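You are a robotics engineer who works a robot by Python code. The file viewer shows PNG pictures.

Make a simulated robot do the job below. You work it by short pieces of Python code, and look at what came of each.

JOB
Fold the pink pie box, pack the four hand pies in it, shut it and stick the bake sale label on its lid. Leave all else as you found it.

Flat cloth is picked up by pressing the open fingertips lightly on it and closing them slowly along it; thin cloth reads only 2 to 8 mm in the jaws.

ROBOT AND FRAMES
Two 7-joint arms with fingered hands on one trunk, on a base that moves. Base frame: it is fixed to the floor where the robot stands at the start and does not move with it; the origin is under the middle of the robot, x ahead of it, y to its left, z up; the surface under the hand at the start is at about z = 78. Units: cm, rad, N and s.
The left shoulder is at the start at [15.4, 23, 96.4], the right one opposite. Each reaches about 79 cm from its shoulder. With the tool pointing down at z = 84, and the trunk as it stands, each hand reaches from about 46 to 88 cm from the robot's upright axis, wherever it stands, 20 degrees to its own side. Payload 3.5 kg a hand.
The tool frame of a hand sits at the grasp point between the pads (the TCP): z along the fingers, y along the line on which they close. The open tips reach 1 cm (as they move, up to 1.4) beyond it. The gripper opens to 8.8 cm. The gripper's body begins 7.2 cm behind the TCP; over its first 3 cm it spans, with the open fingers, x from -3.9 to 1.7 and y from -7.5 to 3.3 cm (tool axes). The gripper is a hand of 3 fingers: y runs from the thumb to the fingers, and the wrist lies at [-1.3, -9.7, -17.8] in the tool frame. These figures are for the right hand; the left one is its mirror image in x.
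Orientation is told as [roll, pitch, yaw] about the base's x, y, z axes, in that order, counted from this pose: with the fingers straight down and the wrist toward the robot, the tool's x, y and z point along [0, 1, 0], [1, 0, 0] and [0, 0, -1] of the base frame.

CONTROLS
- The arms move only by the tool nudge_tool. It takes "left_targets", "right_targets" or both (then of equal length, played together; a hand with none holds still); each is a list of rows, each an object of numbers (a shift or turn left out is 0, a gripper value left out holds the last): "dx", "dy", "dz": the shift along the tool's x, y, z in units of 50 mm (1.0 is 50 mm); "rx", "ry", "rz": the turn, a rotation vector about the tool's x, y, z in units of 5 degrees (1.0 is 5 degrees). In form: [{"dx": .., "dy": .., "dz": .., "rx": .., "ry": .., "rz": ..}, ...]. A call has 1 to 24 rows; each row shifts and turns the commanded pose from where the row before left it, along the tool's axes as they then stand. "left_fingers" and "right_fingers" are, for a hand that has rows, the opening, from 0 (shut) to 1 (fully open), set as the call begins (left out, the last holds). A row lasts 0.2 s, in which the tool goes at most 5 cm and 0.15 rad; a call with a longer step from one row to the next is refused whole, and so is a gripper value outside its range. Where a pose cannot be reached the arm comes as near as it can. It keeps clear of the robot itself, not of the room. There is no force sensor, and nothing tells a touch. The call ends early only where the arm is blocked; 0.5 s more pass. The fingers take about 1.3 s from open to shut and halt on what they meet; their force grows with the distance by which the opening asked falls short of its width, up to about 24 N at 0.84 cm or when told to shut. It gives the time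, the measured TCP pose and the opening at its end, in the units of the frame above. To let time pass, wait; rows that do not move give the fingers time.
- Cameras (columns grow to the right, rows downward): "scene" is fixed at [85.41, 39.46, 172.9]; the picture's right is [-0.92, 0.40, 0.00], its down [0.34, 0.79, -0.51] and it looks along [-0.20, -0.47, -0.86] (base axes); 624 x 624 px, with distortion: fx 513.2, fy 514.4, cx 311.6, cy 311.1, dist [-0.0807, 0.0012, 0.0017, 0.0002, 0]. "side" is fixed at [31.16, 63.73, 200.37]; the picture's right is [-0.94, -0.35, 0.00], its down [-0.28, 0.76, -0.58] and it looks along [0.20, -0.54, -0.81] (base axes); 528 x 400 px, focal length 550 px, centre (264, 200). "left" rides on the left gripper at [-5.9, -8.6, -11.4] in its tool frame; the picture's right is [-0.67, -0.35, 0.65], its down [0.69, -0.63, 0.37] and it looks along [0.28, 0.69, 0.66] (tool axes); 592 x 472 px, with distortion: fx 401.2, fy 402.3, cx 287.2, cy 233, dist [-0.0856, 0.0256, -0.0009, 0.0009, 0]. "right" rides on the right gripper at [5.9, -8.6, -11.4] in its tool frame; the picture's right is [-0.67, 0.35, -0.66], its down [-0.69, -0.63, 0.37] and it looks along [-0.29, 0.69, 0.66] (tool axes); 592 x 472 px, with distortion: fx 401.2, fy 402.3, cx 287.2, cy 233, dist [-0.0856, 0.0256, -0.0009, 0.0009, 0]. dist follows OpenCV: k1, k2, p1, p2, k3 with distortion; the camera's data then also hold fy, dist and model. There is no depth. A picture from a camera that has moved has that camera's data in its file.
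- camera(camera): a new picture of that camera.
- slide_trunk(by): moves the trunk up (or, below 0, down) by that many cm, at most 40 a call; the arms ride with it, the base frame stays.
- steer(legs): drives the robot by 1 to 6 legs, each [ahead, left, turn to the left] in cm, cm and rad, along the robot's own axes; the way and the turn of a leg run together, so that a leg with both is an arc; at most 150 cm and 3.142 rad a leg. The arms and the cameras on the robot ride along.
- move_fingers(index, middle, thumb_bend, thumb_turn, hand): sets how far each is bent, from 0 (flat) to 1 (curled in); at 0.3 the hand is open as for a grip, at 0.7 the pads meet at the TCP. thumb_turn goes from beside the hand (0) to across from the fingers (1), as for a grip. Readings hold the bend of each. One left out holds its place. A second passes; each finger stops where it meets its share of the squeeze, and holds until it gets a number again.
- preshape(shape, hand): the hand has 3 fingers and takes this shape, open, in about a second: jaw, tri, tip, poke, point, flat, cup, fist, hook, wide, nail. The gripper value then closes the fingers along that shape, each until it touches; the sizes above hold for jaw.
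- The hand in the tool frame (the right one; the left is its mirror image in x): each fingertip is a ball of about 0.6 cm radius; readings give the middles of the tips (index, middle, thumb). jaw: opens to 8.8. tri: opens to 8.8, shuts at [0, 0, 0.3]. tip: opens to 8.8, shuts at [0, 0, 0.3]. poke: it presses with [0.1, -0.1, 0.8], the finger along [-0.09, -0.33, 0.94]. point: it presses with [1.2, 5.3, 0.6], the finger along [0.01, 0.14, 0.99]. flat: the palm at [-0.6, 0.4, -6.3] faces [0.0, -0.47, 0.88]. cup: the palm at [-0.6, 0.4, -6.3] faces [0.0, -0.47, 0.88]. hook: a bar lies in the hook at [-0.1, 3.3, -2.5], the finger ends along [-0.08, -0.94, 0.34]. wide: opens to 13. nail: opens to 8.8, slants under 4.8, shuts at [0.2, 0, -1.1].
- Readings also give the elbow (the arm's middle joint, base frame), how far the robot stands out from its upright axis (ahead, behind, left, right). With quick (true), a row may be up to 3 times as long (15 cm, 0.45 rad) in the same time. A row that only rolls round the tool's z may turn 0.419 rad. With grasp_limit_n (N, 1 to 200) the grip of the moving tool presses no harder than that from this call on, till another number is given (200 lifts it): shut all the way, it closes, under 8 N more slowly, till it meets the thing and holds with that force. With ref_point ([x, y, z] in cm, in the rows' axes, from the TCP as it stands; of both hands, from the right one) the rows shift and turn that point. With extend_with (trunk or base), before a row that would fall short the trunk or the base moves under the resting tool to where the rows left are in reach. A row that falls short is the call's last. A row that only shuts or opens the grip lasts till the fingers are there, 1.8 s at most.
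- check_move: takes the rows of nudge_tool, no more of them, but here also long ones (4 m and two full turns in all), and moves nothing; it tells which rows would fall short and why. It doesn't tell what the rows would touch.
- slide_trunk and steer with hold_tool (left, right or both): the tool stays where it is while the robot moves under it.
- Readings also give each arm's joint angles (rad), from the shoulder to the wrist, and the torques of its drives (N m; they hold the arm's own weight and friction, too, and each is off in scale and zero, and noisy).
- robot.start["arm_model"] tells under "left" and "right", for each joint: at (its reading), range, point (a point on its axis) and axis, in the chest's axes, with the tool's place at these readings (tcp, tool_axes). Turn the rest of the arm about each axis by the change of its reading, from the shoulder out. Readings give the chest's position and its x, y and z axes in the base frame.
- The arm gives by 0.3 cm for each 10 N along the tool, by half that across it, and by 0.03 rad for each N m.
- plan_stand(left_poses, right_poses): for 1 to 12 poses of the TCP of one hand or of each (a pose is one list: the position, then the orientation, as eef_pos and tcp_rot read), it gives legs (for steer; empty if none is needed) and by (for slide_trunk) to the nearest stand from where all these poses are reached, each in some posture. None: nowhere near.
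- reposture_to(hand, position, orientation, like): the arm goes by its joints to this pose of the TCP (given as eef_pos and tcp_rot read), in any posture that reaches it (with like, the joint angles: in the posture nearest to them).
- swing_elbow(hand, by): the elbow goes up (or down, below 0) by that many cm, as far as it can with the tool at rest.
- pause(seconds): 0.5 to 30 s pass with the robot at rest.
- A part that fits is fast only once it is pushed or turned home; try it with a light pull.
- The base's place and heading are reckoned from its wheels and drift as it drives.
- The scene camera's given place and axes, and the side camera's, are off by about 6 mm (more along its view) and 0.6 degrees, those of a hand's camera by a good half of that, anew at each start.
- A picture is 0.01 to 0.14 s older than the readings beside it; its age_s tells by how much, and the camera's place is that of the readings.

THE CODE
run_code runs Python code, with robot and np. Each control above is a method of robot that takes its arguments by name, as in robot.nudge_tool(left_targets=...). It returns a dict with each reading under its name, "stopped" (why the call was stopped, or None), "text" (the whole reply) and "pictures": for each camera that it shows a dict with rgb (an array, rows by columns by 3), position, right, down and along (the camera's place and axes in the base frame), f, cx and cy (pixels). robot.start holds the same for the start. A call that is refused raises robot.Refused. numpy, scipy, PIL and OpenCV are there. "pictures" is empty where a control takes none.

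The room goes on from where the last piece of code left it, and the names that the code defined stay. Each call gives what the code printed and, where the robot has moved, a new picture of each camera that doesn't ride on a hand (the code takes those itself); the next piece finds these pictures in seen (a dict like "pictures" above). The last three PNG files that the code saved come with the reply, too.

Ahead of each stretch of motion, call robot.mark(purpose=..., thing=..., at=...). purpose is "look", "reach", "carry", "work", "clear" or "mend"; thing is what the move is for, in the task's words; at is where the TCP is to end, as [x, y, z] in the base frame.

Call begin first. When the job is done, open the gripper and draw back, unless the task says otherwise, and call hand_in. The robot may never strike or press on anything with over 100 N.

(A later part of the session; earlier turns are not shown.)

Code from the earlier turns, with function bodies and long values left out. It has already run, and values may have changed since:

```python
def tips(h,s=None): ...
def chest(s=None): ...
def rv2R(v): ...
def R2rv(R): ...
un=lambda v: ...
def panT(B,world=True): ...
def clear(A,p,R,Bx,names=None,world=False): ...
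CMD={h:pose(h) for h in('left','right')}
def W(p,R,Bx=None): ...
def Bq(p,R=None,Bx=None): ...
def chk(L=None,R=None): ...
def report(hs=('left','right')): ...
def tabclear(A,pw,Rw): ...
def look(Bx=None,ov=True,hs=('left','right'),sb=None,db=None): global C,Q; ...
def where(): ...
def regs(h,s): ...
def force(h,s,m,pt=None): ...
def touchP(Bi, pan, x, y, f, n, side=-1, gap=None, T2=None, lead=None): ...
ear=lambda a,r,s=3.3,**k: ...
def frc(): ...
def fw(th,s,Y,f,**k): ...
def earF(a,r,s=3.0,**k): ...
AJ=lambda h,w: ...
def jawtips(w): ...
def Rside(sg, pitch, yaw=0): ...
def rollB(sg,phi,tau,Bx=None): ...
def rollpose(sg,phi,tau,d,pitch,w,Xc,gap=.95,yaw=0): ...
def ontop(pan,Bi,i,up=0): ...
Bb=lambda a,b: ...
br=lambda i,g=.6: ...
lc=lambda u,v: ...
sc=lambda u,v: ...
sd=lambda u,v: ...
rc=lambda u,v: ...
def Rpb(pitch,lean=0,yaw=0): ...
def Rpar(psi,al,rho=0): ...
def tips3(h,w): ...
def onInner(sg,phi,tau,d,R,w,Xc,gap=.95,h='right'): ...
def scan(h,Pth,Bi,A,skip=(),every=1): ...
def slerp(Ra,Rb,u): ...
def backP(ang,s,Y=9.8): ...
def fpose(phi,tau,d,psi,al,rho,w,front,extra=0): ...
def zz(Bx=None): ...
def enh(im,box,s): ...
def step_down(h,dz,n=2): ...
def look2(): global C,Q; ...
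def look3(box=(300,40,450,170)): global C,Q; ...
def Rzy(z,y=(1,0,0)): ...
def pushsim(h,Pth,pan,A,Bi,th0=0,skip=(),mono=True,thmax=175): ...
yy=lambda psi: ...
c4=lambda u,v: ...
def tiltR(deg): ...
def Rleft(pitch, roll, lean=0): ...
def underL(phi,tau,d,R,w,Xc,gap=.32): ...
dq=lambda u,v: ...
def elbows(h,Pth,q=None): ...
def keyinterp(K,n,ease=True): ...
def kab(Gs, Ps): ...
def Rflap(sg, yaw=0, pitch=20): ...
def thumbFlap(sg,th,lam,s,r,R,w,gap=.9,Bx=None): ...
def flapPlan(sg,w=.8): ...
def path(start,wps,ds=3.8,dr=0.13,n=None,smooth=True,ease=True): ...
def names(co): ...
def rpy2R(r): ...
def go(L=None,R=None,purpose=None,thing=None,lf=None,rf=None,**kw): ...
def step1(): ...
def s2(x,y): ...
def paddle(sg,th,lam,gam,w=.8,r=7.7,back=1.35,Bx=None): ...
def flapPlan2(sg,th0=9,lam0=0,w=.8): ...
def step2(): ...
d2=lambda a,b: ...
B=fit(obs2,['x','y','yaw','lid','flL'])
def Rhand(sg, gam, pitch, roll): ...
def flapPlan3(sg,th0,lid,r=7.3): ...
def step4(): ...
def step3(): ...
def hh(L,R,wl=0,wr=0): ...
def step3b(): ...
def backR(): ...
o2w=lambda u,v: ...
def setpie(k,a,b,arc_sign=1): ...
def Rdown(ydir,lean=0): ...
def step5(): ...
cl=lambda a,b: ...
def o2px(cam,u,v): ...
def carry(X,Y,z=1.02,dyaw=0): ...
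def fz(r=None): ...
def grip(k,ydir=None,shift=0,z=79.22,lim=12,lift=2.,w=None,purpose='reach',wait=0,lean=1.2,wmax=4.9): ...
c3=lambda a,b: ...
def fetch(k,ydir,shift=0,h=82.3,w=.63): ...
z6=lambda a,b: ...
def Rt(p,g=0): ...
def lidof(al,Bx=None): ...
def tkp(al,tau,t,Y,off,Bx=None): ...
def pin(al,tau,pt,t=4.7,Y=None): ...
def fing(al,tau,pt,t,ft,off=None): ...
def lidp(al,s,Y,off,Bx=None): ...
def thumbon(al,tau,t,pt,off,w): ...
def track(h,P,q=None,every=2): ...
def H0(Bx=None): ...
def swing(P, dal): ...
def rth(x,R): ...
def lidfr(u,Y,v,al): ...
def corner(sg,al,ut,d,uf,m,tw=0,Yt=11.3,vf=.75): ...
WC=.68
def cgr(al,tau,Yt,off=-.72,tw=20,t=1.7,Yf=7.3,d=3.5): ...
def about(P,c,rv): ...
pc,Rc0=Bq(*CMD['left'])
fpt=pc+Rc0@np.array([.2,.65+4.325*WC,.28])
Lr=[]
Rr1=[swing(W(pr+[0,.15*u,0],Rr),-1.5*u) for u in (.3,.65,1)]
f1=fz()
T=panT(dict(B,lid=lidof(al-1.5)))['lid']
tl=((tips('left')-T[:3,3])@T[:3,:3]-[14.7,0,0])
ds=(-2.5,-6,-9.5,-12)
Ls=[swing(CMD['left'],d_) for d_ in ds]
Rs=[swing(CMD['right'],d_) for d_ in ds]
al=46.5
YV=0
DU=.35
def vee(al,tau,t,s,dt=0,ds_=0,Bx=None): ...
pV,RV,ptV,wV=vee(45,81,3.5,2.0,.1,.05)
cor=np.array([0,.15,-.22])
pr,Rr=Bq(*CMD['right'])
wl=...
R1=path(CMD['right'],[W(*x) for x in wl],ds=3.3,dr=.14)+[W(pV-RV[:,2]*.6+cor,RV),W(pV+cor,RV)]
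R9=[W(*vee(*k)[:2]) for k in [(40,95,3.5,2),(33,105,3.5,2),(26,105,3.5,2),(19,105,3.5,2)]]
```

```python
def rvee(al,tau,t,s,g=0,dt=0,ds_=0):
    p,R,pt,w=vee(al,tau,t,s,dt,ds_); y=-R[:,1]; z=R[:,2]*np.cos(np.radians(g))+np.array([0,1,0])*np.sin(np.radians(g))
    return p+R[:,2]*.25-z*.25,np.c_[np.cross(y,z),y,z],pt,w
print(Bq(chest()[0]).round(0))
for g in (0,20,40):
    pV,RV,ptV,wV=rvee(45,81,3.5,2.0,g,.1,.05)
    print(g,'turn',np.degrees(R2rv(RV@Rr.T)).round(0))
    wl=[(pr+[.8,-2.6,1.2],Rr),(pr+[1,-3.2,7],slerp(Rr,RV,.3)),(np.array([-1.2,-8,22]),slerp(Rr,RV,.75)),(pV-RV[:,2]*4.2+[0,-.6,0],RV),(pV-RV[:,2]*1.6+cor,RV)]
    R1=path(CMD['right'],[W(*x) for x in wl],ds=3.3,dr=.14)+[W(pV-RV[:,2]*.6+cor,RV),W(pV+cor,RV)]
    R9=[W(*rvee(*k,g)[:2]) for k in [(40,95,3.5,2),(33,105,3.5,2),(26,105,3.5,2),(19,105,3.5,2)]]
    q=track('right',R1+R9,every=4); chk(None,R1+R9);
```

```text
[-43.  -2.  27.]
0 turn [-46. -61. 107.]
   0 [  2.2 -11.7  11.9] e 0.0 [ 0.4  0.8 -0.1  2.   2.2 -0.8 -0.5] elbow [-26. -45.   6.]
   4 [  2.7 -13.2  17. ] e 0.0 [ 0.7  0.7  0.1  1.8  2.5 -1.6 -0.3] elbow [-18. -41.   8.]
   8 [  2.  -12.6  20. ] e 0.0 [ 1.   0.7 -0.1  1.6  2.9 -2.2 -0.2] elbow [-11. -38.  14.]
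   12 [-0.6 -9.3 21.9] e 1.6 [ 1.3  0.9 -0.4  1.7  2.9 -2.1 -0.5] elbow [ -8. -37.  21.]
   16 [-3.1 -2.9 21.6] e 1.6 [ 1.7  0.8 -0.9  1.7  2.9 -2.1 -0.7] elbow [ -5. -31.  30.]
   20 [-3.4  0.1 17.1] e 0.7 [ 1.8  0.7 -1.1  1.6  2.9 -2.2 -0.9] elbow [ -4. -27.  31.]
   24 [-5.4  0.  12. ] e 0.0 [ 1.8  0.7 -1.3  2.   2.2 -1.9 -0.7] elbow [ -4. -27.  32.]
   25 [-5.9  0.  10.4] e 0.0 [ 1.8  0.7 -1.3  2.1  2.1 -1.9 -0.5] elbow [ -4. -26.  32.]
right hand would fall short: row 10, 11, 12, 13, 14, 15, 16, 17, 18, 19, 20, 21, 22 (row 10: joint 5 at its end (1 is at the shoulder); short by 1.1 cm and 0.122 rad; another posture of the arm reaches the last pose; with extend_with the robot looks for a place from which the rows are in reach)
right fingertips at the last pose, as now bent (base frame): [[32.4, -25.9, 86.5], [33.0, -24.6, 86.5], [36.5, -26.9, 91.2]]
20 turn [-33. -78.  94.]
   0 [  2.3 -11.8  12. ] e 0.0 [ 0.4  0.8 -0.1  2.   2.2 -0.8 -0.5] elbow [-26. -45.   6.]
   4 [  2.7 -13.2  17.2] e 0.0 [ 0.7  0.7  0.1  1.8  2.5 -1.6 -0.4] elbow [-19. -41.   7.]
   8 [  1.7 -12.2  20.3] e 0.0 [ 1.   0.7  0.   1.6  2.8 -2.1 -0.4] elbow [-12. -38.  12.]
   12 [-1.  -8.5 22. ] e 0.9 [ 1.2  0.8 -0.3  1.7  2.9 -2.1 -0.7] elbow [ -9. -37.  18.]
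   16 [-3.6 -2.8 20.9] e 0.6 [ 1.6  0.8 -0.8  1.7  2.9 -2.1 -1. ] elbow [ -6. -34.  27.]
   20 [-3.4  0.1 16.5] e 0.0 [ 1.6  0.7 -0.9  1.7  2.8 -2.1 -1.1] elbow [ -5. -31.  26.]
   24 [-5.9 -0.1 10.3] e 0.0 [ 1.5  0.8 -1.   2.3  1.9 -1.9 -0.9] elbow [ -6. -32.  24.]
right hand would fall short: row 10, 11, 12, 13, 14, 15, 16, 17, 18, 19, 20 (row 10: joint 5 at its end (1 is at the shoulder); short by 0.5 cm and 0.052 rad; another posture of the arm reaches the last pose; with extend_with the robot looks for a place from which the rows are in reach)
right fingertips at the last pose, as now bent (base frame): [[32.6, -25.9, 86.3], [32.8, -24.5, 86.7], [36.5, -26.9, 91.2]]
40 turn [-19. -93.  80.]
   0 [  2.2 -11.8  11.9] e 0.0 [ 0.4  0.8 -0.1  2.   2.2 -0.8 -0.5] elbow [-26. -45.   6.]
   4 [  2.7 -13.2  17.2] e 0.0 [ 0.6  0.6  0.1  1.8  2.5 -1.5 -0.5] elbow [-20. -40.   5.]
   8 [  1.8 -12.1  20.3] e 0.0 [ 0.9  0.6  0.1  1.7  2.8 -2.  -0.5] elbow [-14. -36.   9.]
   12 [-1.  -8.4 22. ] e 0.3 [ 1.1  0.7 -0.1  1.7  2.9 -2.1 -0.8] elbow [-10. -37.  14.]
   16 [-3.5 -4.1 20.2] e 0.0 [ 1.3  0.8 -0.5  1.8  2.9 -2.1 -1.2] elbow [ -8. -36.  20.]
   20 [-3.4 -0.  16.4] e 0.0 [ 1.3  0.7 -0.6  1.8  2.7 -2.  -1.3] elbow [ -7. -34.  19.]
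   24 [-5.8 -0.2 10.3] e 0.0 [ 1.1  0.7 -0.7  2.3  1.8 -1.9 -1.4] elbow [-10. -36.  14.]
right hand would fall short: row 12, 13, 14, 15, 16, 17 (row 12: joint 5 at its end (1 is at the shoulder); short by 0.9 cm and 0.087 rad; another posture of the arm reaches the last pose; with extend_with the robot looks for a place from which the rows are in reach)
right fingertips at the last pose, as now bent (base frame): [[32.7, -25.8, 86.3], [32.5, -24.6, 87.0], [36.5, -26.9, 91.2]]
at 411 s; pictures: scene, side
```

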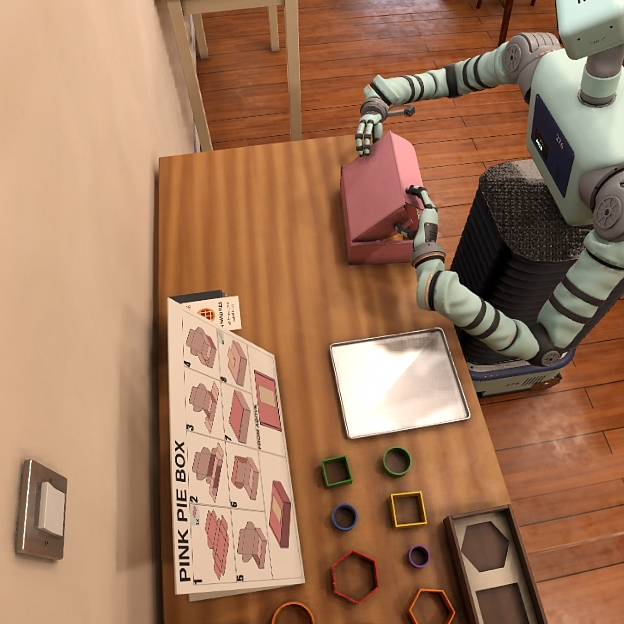

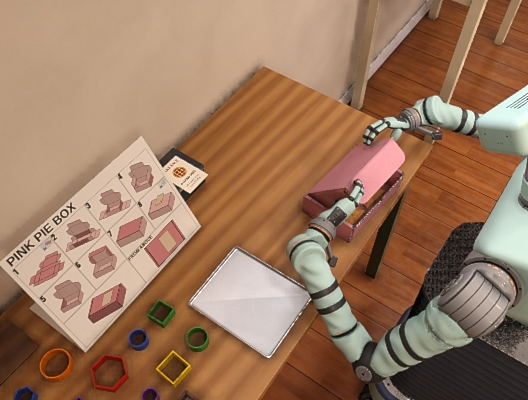

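```python
def rvee(al,tau,t,s,g=0,dy=0,dt=0,ds_=0):
    u_=un(lidfr(1,0,0,al)-lidfr(0,0,0,al))*DU
    b=tkp(al,tau,t,YV,-.75+dt)+u_; a=lidp(al,s,YV-dy,-.75+ds_)+u_; y=un(b-a); D=np.linalg.norm(b-a)
    z=un(np.cross([0,1,0],y)); z*=np.sign(-z[2]); x=np.cross(y,z); x*=np.sign(x[1]); z=z*np.cos(np.radians(g))+x*np.sin(np.radians(g))
    return (a+b)/2-z*.25,np.c_[np.cross(y,z),y,z],0,(D-1.3)/8.65
import io,contextlib
for g,dy in ((0,1.5),(0,3),(20,1.5),(20,3),(35,2)):
    pV,RV,ptV,wV=rvee(45,81,3.7,1.8,g,dy,.1,.05)
    print(g,dy,'turn',np.degrees(R2rv(RV@Rr.T)).round(0),round(wV,2),RV[:,0].round(2))
    Rm=rv2R(np.array([0,np.radians(-14),0]))@RV
    wl=[(pr+[.5,-2.6,1.2],Rr),(pr+[-.5,-3.6,6.5],slerp(Rr,Rm,.3)),(np.array([-3.5,-8,21.3]),slerp(Rr,Rm,.8)),(pV-RV[:,2]*3.8+[-.3,-.6,0],slerp(Rm,RV,.5)),(pV-RV[:,2]*1.6+cor,RV)]
    R1=path(CMD['right'],[W(*x) for x in wl],ds=3.3,dr=.14)+[W(pV-RV[:,2]*.6+cor,RV),W(pV+cor,RV)]
    R9=[W(*rvee(*k,g,dy)[:2]) for k in [(40,95,3.7,1.8),(33,105,3.7,1.8),(26,105,3.7,1.8),(19,105,3.7,1.8)]]
    q=track('right',R1+R9,every=6)
    with contextlib.redirect_stdout(io.StringIO()): r=chk(None,R1+R9)
    print('   ',r['text'][:150].split('\n')[0])
```

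```text
0 1.5 turn [-53. -55.  91.] 0.46 [-0.28 -0.96 -0.05]
   0 [  2.1 -11.8  12. ] e 0.0 [ 0.4  0.8 -0.1  2.   2.2 -0.8 -0.5] elbow [-26. -45.   6.]
   6 [  1.  -13.7  18.2] e 0.0 [ 0.8  0.8  0.   1.8  2.5 -1.7 -0.3] elbow [-16. -43.  11.]
   12 [-2.6 -9.8 21.1] e 0.0 [ 1.3  1.  -0.4  1.9  2.7 -2.  -0.4] elbow [ -9. -40.  22.]
   18 [-3.8 -0.6 18.1] e 0.0 [ 1.7  0.7 -1.   1.6  2.8 -2.1 -0.7] elbow [ -5. -29.  30.]
   24 [-6.  -0.8 10.3] e 0.0 [ 1.7  0.7 -1.2  2.3  1.8 -1.9 -0.3] elbow [ -5. -30.  28.]
    every row is in reach
0 3 turn [-55. -48.  77.] 0.53 [-0.5  -0.86 -0.09]
   0 [  2.1 -11.8  12. ] e 0.0 [ 0.4  0.8 -0.1  2.   2.2 -0.8 -0.5] elbow [-26. -45.   6.]
   6 [  0.7 -13.5  18.7] e 0.0 [ 0.8  0.9 -0.   1.9  2.5 -1.7 -0.3] elbow [-16. -44.  12.]
   12 [-3.5 -7.9 21.3] e 0.0 [ 1.3  1.  -0.5  2.   2.6 -2.  -0.3] elbow [ -8. -39.  24.]
   18 [-3.5 -1.4 16.5] e 0.0 [ 1.6  0.8 -0.9  1.7  2.6 -2.  -0.5] elbow [ -5. -32.  27.]
   22 [-6.  -1.5 10.3] e 0.0 [ 1.5  0.8 -1.1  2.4  1.7 -1.9 -0.1] elbow [ -6. -32.  23.]
    every row is in reach
20 1.5 turn [-43. -73.  79.] 0.46 [-0.2  -0.9  -0.38]
   0 [  2.1 -11.8  12. ] e 0.0 [ 0.4  0.8 -0.1  2.   2.2 -0.8 -0.5] elbow [-26. -45.   6.]
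   6 [  0.9 -13.6  18.5] e 0.0 [ 0.7  0.8  0.1  1.9  2.5 -1.7 -0.5] elbow [-17. -42.   9.]
   12 [-3.  -9.1 21.2] e 0.0 [ 1.1  0.9 -0.2  2.   2.6 -1.9 -0.6] elbow [-10. -41.  18.]
   18 [-3.7 -0.9 17. ] e 0.0 [ 1.5  0.8 -0.7  1.9  2.6 -1.9 -0.9] elbow [ -6. -34.  23.]
   23 [-6.  -0.8 10.2] e 0.0 [ 1.2  0.7 -0.9  2.4  1.6 -1.9 -0.7] elbow [ -8. -35.  17.]
    every row is in reach
20 3 turn [-48. -67.  66.] 0.53 [-0.41 -0.81 -0.42]
   0 [  2.1 -11.8  12. ] e 0.0 [ 0.4  0.8 -0.1  2.   2.2 -0.8 -0.5] elbow [-26. -45.   6.]
   6 [  0.7 -13.5  18.7] e 0.0 [ 0.7  0.8  0.1  2.   2.4 -1.6 -0.4] elbow [-18. -44.  10.]
   12 [-3.5 -8.1 21.3] e 0.0 [ 1.1  0.9 -0.2  2.1  2.4 -1.8 -0.5] elbow [-11. -41.  18.]
   18 [-3.6 -1.4 16.5] e 0.0 [ 1.3  0.8 -0.6  2.   2.4 -1.8 -0.7] elbow [ -7. -35.  21.]
   22 [-6.  -1.6 10.2] e 0.0 [ 0.9  0.5 -0.6  2.5  1.5 -2.2 -0.7] elbow [-15. -32.   5.]
    every row is in reach
35 2 turn [-38. -84.  65.] 0.48 [-0.2  -0.76 -0.62]
   0 [  2.1 -11.8  12. ] e 0.0 [ 0.4  0.8 -0.1  2.   2.2 -0.8 -0.5] elbow [-26. -45.   6.]
   6 [  0.9 -13.6  18.4] e 0.0 [ 0.7  0.7  0.1  1.9  2.5 -1.6 -0.5] elbow [-19. -42.   8.]
   12 [-3.  -9.1 21.2] e 0.0 [ 1.   0.8 -0.1  2.1  2.5 -1.8 -0.8] elbow [-13. -41.  14.]
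   18 [-3.8 -1.3 16.9] e 0.0 [ 1.2  0.8 -0.5  2.   2.4 -1.8 -1. ] elbow [ -9. -36.  17.]
   23 [-6.  -1.1 10.2] e 0.0 [ 0.8  0.6 -0.5  2.5  1.4 -1.9 -1.2] elbow [-16. -36.   6.]
    every row is in reach
at 411 s; pictures: scene, side
```

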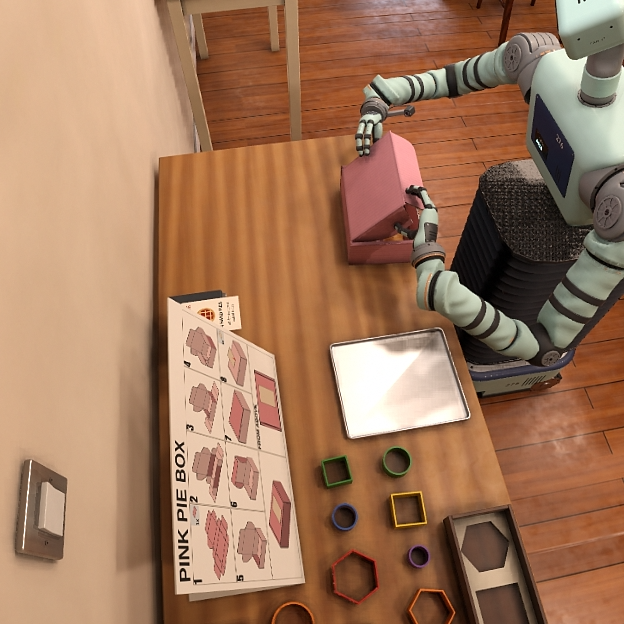

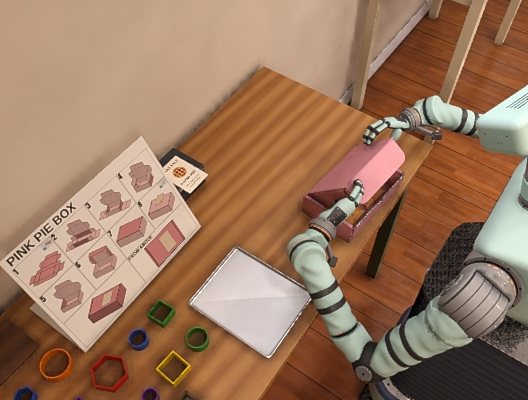

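```python
GG,DY=5,2.
pV,RV,_,wV=rvee(45.5,80,3.7,1.8,GG,DY,.1,.05); print(wV)
Rm=rv2R(np.array([0,np.radians(-14),0]))@RV
wl=[(pr+[.5,-2.8,1.2],Rr),(pr+[-.2,-4.2,6.5],slerp(Rr,Rm,.3)),(np.array([-3.2,-9,21.8]),slerp(Rr,Rm,.8)),(pV-RV[:,2]*4.0+[-.3,-.8,0],slerp(Rm,RV,.5)),(pV-RV[:,2]*1.5+cor,RV)]
R1=path(CMD['right'],[W(*x) for x in wl],ds=3.5,dr=.145)
cl_=[min((v[0],k) for k,v in clear(AJ('right',.62),*Bq(*x),B).items()) for x in R1]; print(cl_); print(min(hh([CMD['left']],R1,WC,.62)))
if min(c[0] for c in cl_[1:])>.5:
    r=go(None,R1,'reach','lid tuck of the pie box',mh='right',rf=.62,quiet=True); report(); look(B)
```

```text
0.4841113718734008
[(0.93, 'lid'), (1.77, 'flR'), (2.28, 'flR'), (2.69, 'flR'), (2.9, 'flR'), (2.85, 'flR'), (2.6, 'lid'), (2.49, 'lid'), (2.68, 'lid'), (3.11, 'lid'), (3.56, 'lid'), (3.83, 'lid'), (3.67, 'lid'), (3.6, 'lid'), (3.28, 'lid'), (1.77, 'lid'), (0.84, 'lid')]
4.7
EXTRA {"right joints allow a turn about the tool's z of": [2.967, -0.175]}
left tcp(box) [-3.32  9.29 14.64] err [-0.28  0.39  0.14] rot [-0.  -0.1  0. ] w 5.98 bend [0.41, 0.41, 0.44, 0.99] 
   tips [[-5.04, 6.82, 17.1], [-3.76, 7.11, 17.71], [-1.94, 11.01, 12.0]] 
   q [0.525, 0.41, 0.009, 2.011, 2.34, -1.414, -1.105] tau [10.01, 4.12, 3.11, 1.8, -0.08, 0.04, 0.03] elbow [-31.  34.   0.]
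right tcp(box) [-3.94 -0.97 18.03] err [-0.21  0.02 -0.05] rot [-0.3 -0.   0.1] w 5.31 bend [0.46, 0.46, 0.47, 0.99] 
   tips [[-7.13, -0.14, 17.17], [-6.52, 1.02, 17.37], [-0.8, -2.15, 18.33]] 
   q [1.6, 0.723, -0.815, 1.738, 2.726, -2.108, -0.543] tau [13.76, 4.47, 5.53, 0.64, 0.23, 0.21, -0.02] elbow [ -5. -30.  26.]
at 416 s; pictures: scene, side, a.png, b.png
```

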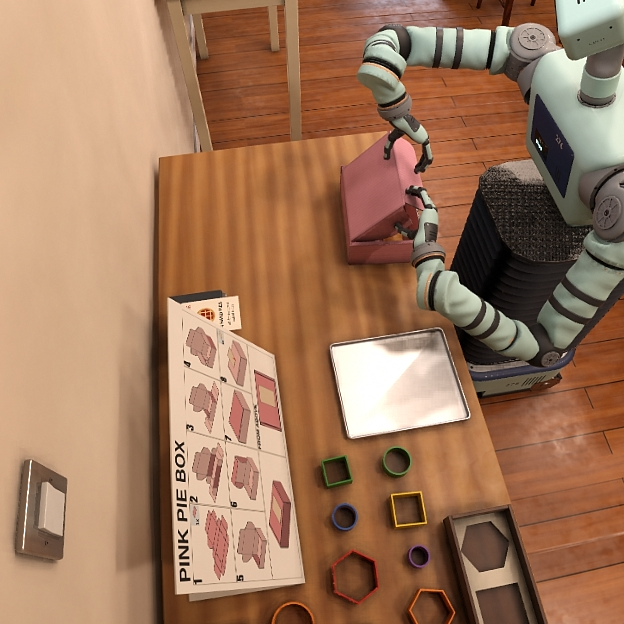

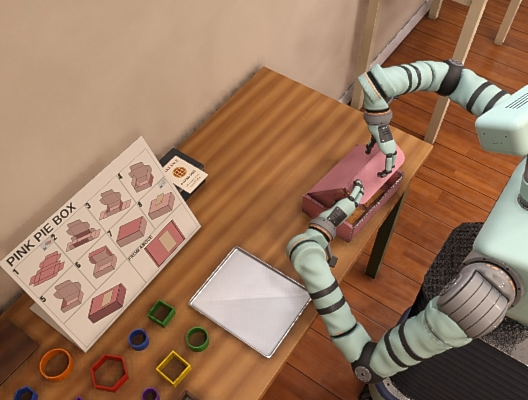

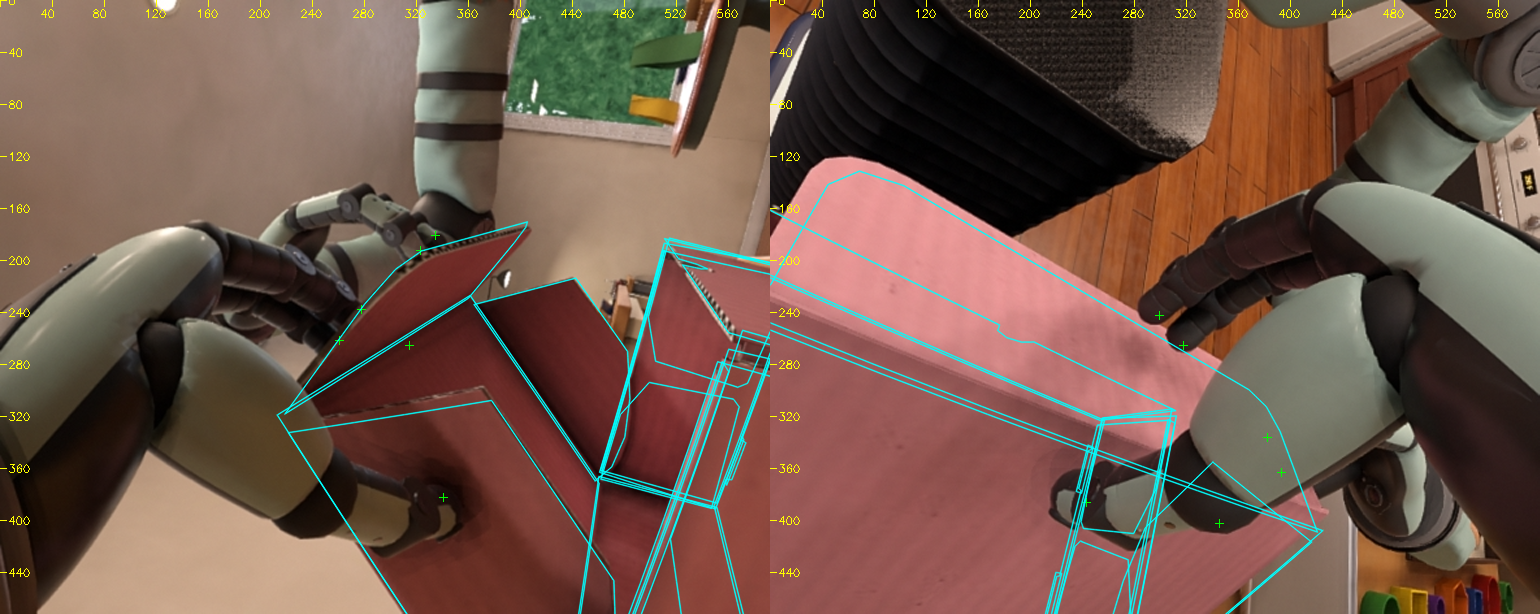

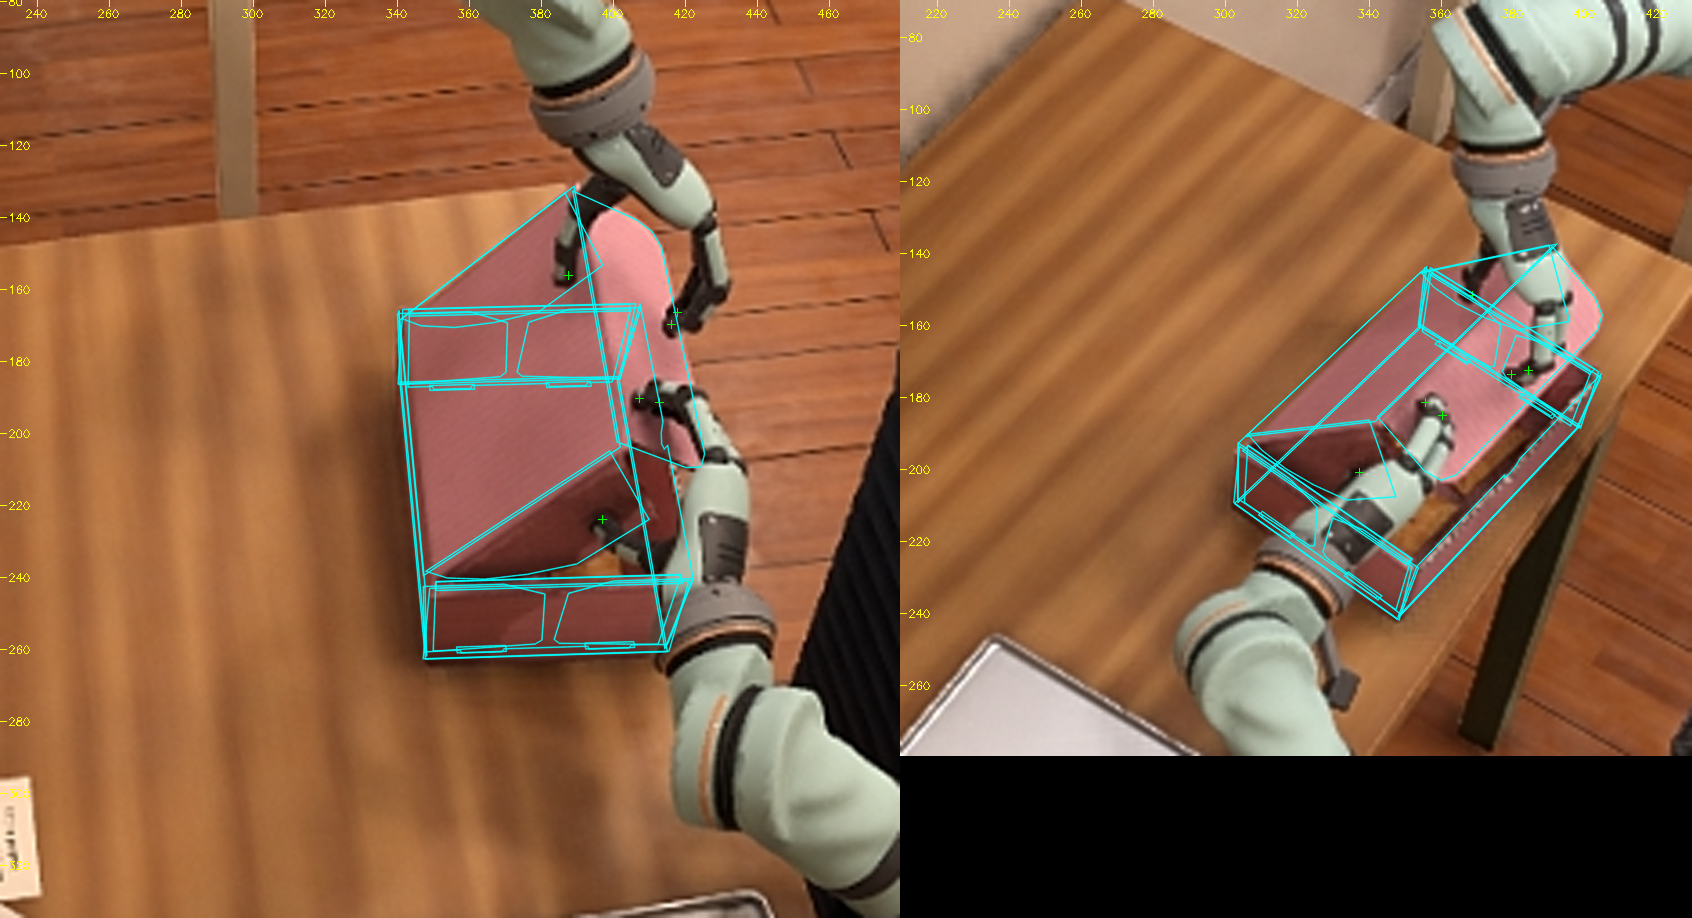

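```python
cor=np.array([.15,0,-.08])
R2=[W(pV-RV[:,2]*.9+cor,RV),W(pV-RV[:,2]*.35+cor,RV),W(pV+cor,RV),W(pV+cor,RV)]
r=go(None,R2,'reach','lid tuck of the pie box',mh='right',rf=float(wV),quiet=True); report(); frc()
B.update(lid=lidof(45.5),tuck=80); look(B)
p0,R0=Bq(*CMD['left']); SH=2.3
Rb=Rt(96,40); thL=np.array([0,-.65-4.325*.9,.15]); pb=np.array([8.75+SH,.5,4.8])-Rb@thL
wl=[(p0+[-.4,1.3,.9],R0),(p0+[0,5,2.6],R0),(np.array([5,17,15]),slerp(R0,Rb,.4)),(np.array([14,12,10]),slerp(R0,Rb,.85)),(pb+[1,4.5,1.8],Rb),(pb,Rb)]
L1=path(CMD['left'],[W(*x) for x in wl],ds=3.9,dr=.145)
scan('left',L1,B,AJ('left',.9),every=2); print(hh(L1,[CMD['right']],.9,wV)); track('left',L1,every=4); chk(L1);
```

```text
EXTRA {"right joints allow a turn about the tool's z of": [2.967, -0.175]}
left tcp(box) [-3.35  9.37 14.62] err [-0.31  0.46  0.12] rot [ 0.1 -0.1  0.1] w 5.89 bend [0.43, 0.42, 0.44, 0.99] 
   tips [[-4.9, 6.96, 16.93], [-3.78, 7.18, 17.68], [-2.0, 11.11, 11.92]] 
   q [0.525, 0.41, 0.009, 2.009, 2.339, -1.414, -1.105] tau [11.67, 4.39, 3.57, 2.43, 0.33, 0.29, 0.08] elbow [-31.  34.   0.]
right tcp(box) [-3.36 -1.12 16.85] err [-0.06 -0.1   0.1 ] rot [-0.1  0.   0.1] w 4.2 bend [0.51, 0.5, 0.5, 1.0] 
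   tips [[-5.95, -0.59, 16.08], [-5.45, 0.79, 16.31], [-0.71, -2.14, 17.1]] 
   q [1.573, 0.717, -0.817, 1.73, 2.704, -2.11, -0.567] tau [12.77, 4.35, 4.77, 0.38, -0.26, -0.1, -0.05] elbow [ -4. -31.  25.]
F right (box axes) [ 1.   0.7 -3.4] F left [-0.1  3.8 -0.7]
0 [-3.5 10.7 15.7] [('flL', (1.87, 35)), ('tuck', (1.92, 23))] tab 8.6 ik 0.0 [ 0.5  0.4  0.1  2.   2.4 -1.5 -1.1]
2 [-1.6 14.5 17. ] [('lid', (2.12, 11)), ('tuck', (2.27, 11))] tab 10.77 ik 0.0 [ 0.6  0.5  0.1  2.   2.4 -1.5 -0.9]
4 [ 1.3 15.6 16.4] [('lid', (3.74, 11)), ('flL', (3.74, 11))] tab 12.24 ik 0.0 [ 0.6  0.5  0.2  1.9  2.2 -1.4 -0.7]
6 [ 3.9 16.6 15.5] [('lid', (6.07, 11)), ('flL', (6.07, 11))] tab 11.45 ik 0.0 [ 0.6  0.5  0.1  1.9  2.  -1.3 -0.4]
8 [ 6.3 17.2 14.5] [('lid', (7.91, 11)), ('flL', (7.91, 11))] tab 10.88 ik 0.0 [ 0.7  0.5  0.1  1.9  1.8 -1.3 -0.1]
10 [ 9.3 16.6 13.3] [('oL', (6.69, 35)), ('sL', (6.69, 35))] tab 10.33 ik 0.0 [ 0.8  0.6 -0.   1.8  1.7 -1.3  0.2]
12 [12.3 14.6 11.7] [('oL', (4.24, 35)), ('sL', (4.28, 35))] tab 9.63 ik 0.0 [ 0.9  0.5 -0.1  1.7  1.5 -1.3  0.6]
14 [14.2 11.4  9.6] [('back', (1.91, 35)), ('eBL', (2.03, 35))] tab 8.58 ik 0.0 [ 1.   0.5 -0.2  1.6  1.4 -1.4  0.9]
16 [16.5  5.3  6.4] [('back', (3.13, 35)), ('lid', (3.13, 35))] tab 4.76 ik 0.0 [ 1.1  0.3 -0.3  1.4  1.3 -1.4  1.2]
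18 [15.6  0.6  4.4] [('back', (2.35, 35)), ('lid', (2.64, 42))] tab 2.79 ik 0.0 [ 1.1  0.3 -0.4  1.4  1.1 -1.4  1.2]
[5.8, 9.1, 10.2, 11.5, 12.8, 14.1, 15.6, 16.7, 17.8, 18.9, 19.9, 19.1, 17.9, 16.8, 15.0, 12.7, 11.4, 9.1, 7.7]
   0 [-3.5 10.7 15.7] e 0.0 [ 0.5  0.4  0.1  2.   2.4 -1.5 -1.1] elbow [-31.  34.   1.]
   4 [ 1.3 15.6 16.4] e 0.0 [ 0.6  0.5  0.2  1.9  2.2 -1.4 -0.7] elbow [-29.  36.   2.]
   8 [ 6.3 17.2 14.5] e 0.0 [ 0.7  0.5  0.1  1.9  1.8 -1.3 -0.1] elbow [-27.  37.   4.]
   12 [12.3 14.6 11.7] e 0.0 [ 0.9  0.5 -0.1  1.7  1.5 -1.3  0.6] elbow [-22.  36.   7.]
   16 [16.5  5.3  6.4] e 0.0 [ 1.1  0.3 -0.3  1.4  1.3 -1.4  1.2] elbow [-16.  29.  10.]
   18 [15.6  0.6  4.4] e 0.0 [ 1.1  0.3 -0.4  1.4  1.1 -1.4  1.2] elbow [-16.  26.   9.]
every row is in reach
left fingertips at the last pose, as now bent (base frame): [[57.7, -34.8, 82.7], [58.1, -33.8, 81.8], [51.2, -31.9, 83.1]]
at 417 s; pictures: scene, side, a.png, b.png
```

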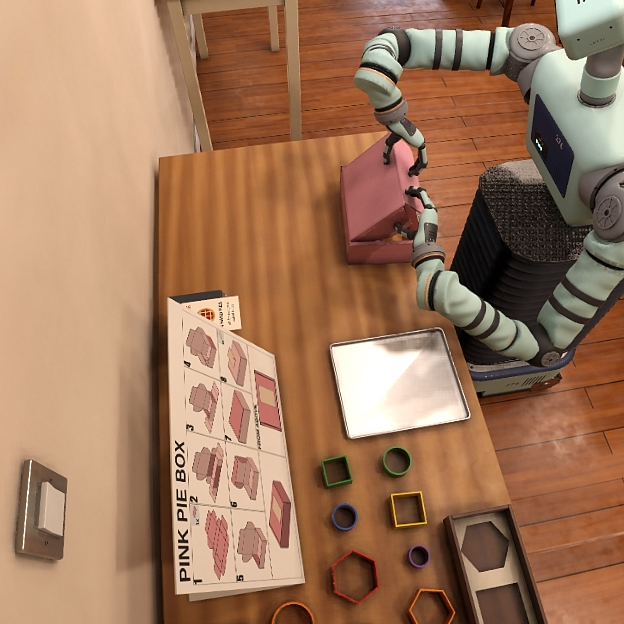

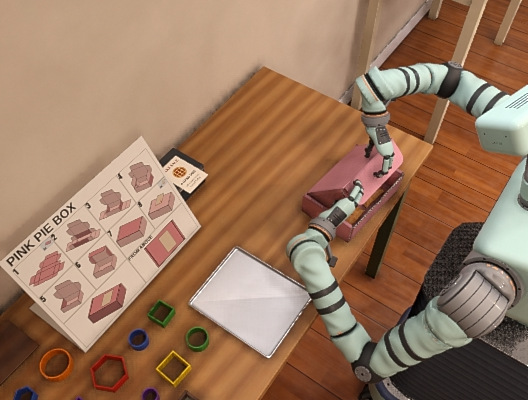

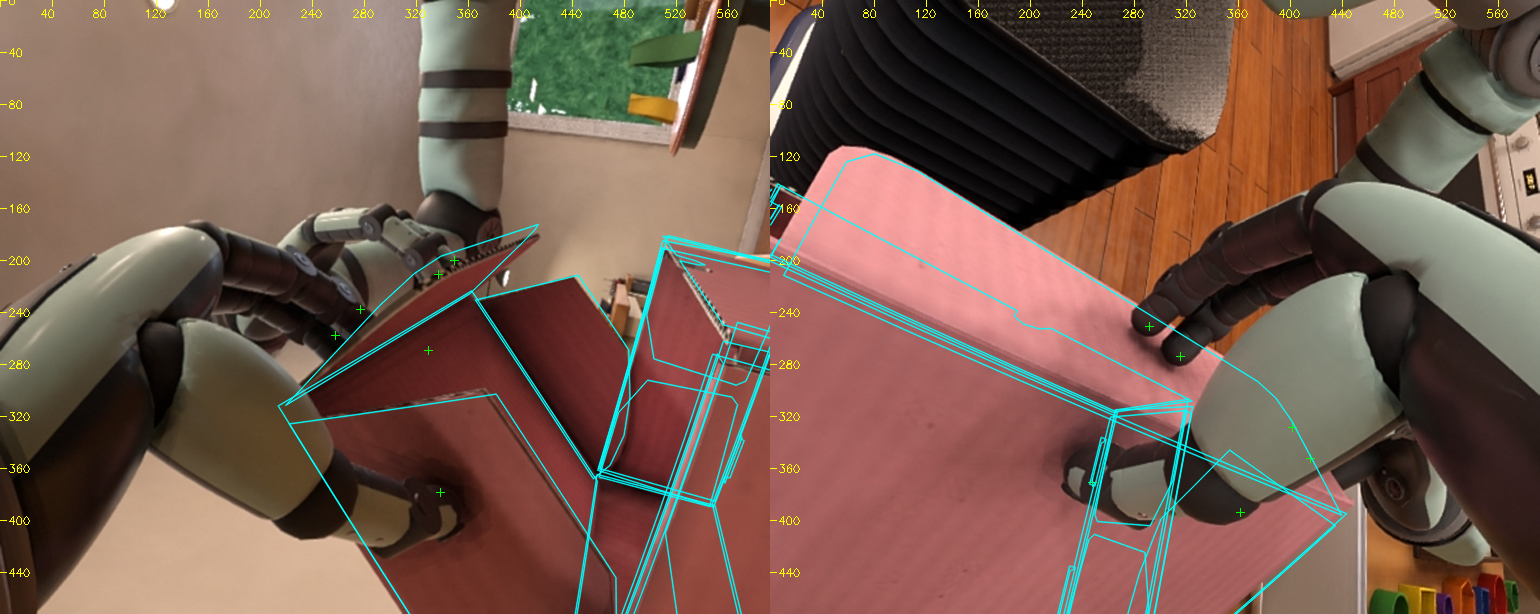

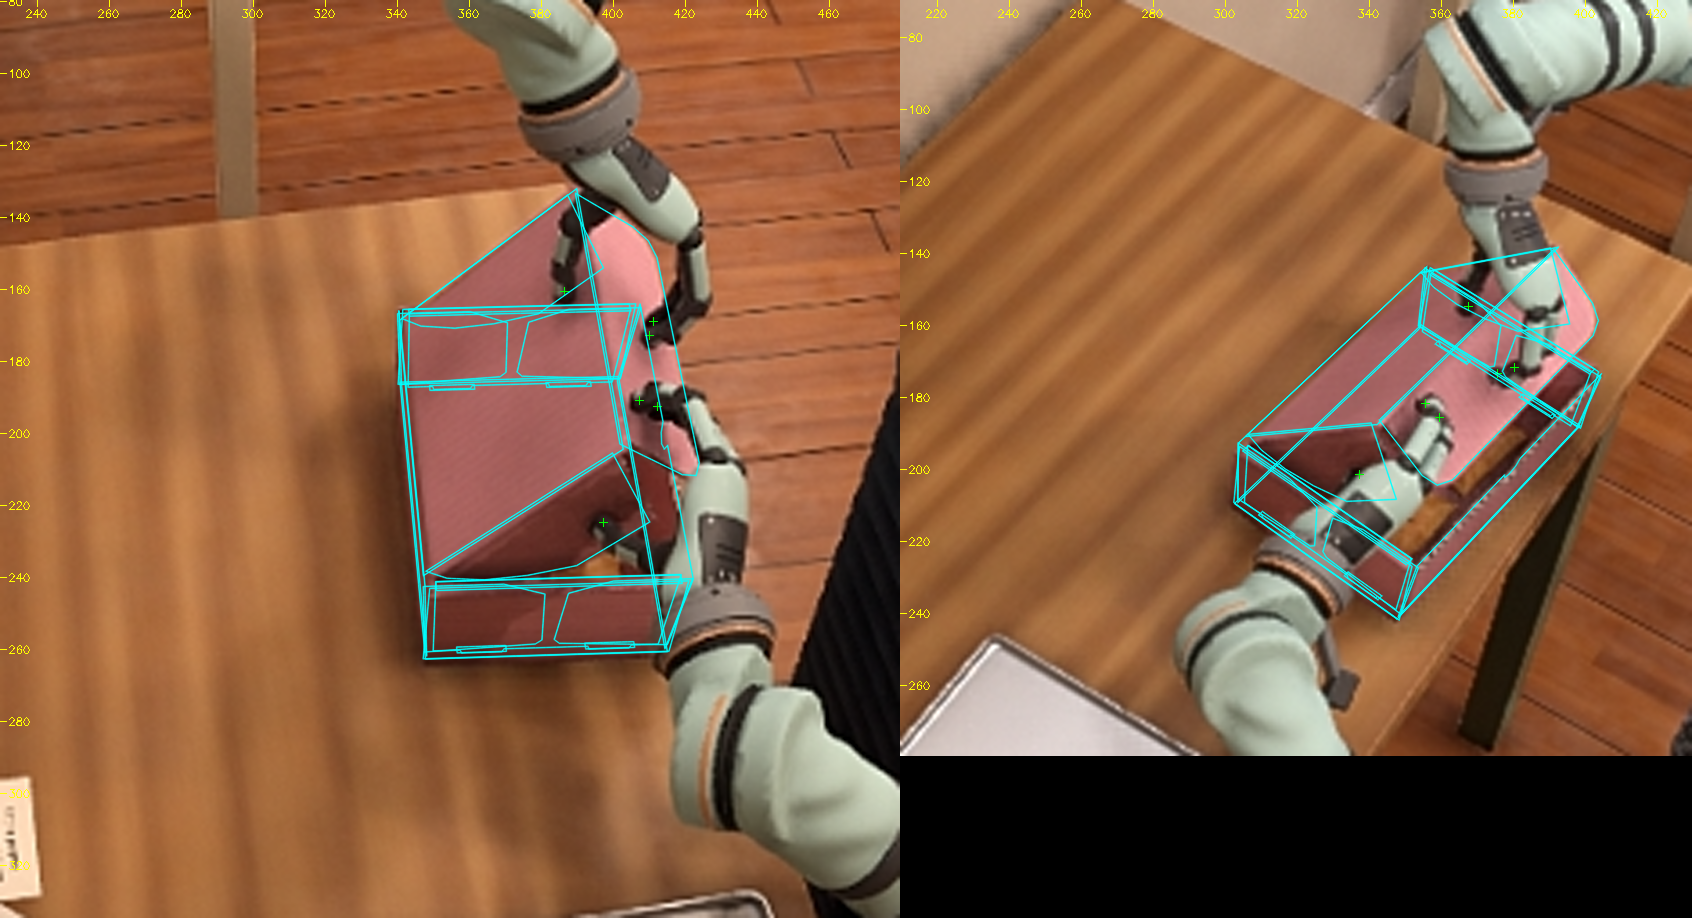

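```python
Rb=Rt(100,48); pb=np.array([8.9+SH,.4,4.9])-Rb@thL
wl=[(p0+[-.4,1.3,.9],R0),(p0+[.5,5,2.4],slerp(R0,Rb,.06)),(np.array([6,17,15]),slerp(R0,Rb,.42)),(np.array([14.5,12,10]),slerp(R0,Rb,.85)),(pb+[.8,4.5,1.8],Rb),(pb,Rb)]
L1=path(CMD['left'],[W(*x) for x in wl],ds=4.2,dr=.148)
print(len(L1),min(min(v[0] for v in clear(AJ('left',.9),*Bq(*x),B).values()) for x in L1),min(tabclear(AJ('left',.9),*x)[0] for x in L1)); track('left',L1,every=6)
r=go(L1,None,'reach','back wall of the pie box',lf=.9,quiet=True); report(); frc(); B.update(tuck=84); look(B)
```

```text
18 1.93 2.19
   0 [-3.5 10.9 15.7] e 0.0 [ 0.5  0.4  0.1  2.   2.4 -1.4 -1. ] elbow [-31.  34.   1.]
   6 [ 5.5 16.9 15.2] e 0.0 [ 0.7  0.5  0.1  1.8  2.  -1.3 -0.3] elbow [-27.  37.   4.]
   12 [13.7 13.5 11. ] e 0.0 [ 0.9  0.6 -0.2  1.6  1.6 -1.3  0.7] elbow [-21.  36.   9.]
   17 [15.7  0.5  4.2] e 0.0 [ 1.1  0.3 -0.4  1.3  1.3 -1.3  1.2] elbow [-16.  28.   9.]
EXTRA {"left joints allow a turn about the tool's z of": [1.396, -1.571]}
left tcp(box) [15.52  0.89  4.38] err [-0.17  0.38  0.17] rot [-0.1 -0.  -0. ] w 7.87 bend [0.34, 0.34, 0.34, 0.98] 
   tips [[19.97, 0.35, 3.82], [19.87, 1.25, 2.64], [10.88, 0.73, 5.05]] 
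   q [1.18, 0.511, -0.703, 1.384, 1.382, -1.061, 1.337] tau [20.92, 3.54, 7.22, 1.93, 0.25, 0.28, 0.0] elbow [-16.  32.  13.]
right tcp(box) [-3.34 -1.12 16.84] err [-0.04 -0.1   0.09] rot [-0.1  0.2  0.1] w 4.19 bend [0.51, 0.51, 0.5, 1.0] 
   tips [[-5.93, -0.59, 16.08], [-5.53, 0.76, 16.26], [-0.69, -2.14, 17.08]] 
   q [1.571, 0.717, -0.815, 1.731, 2.702, -2.108, -0.565] tau [12.55, 4.3, 4.84, 0.44, -0.27, -0.22, -0.02] elbow [ -5. -31.  26.]
F right (box axes) [ 0.9 -0.2 -3.5] F left [-2.2  4.4  3.8]
at 422 s; pictures: scene, side, a.png, b.png
```

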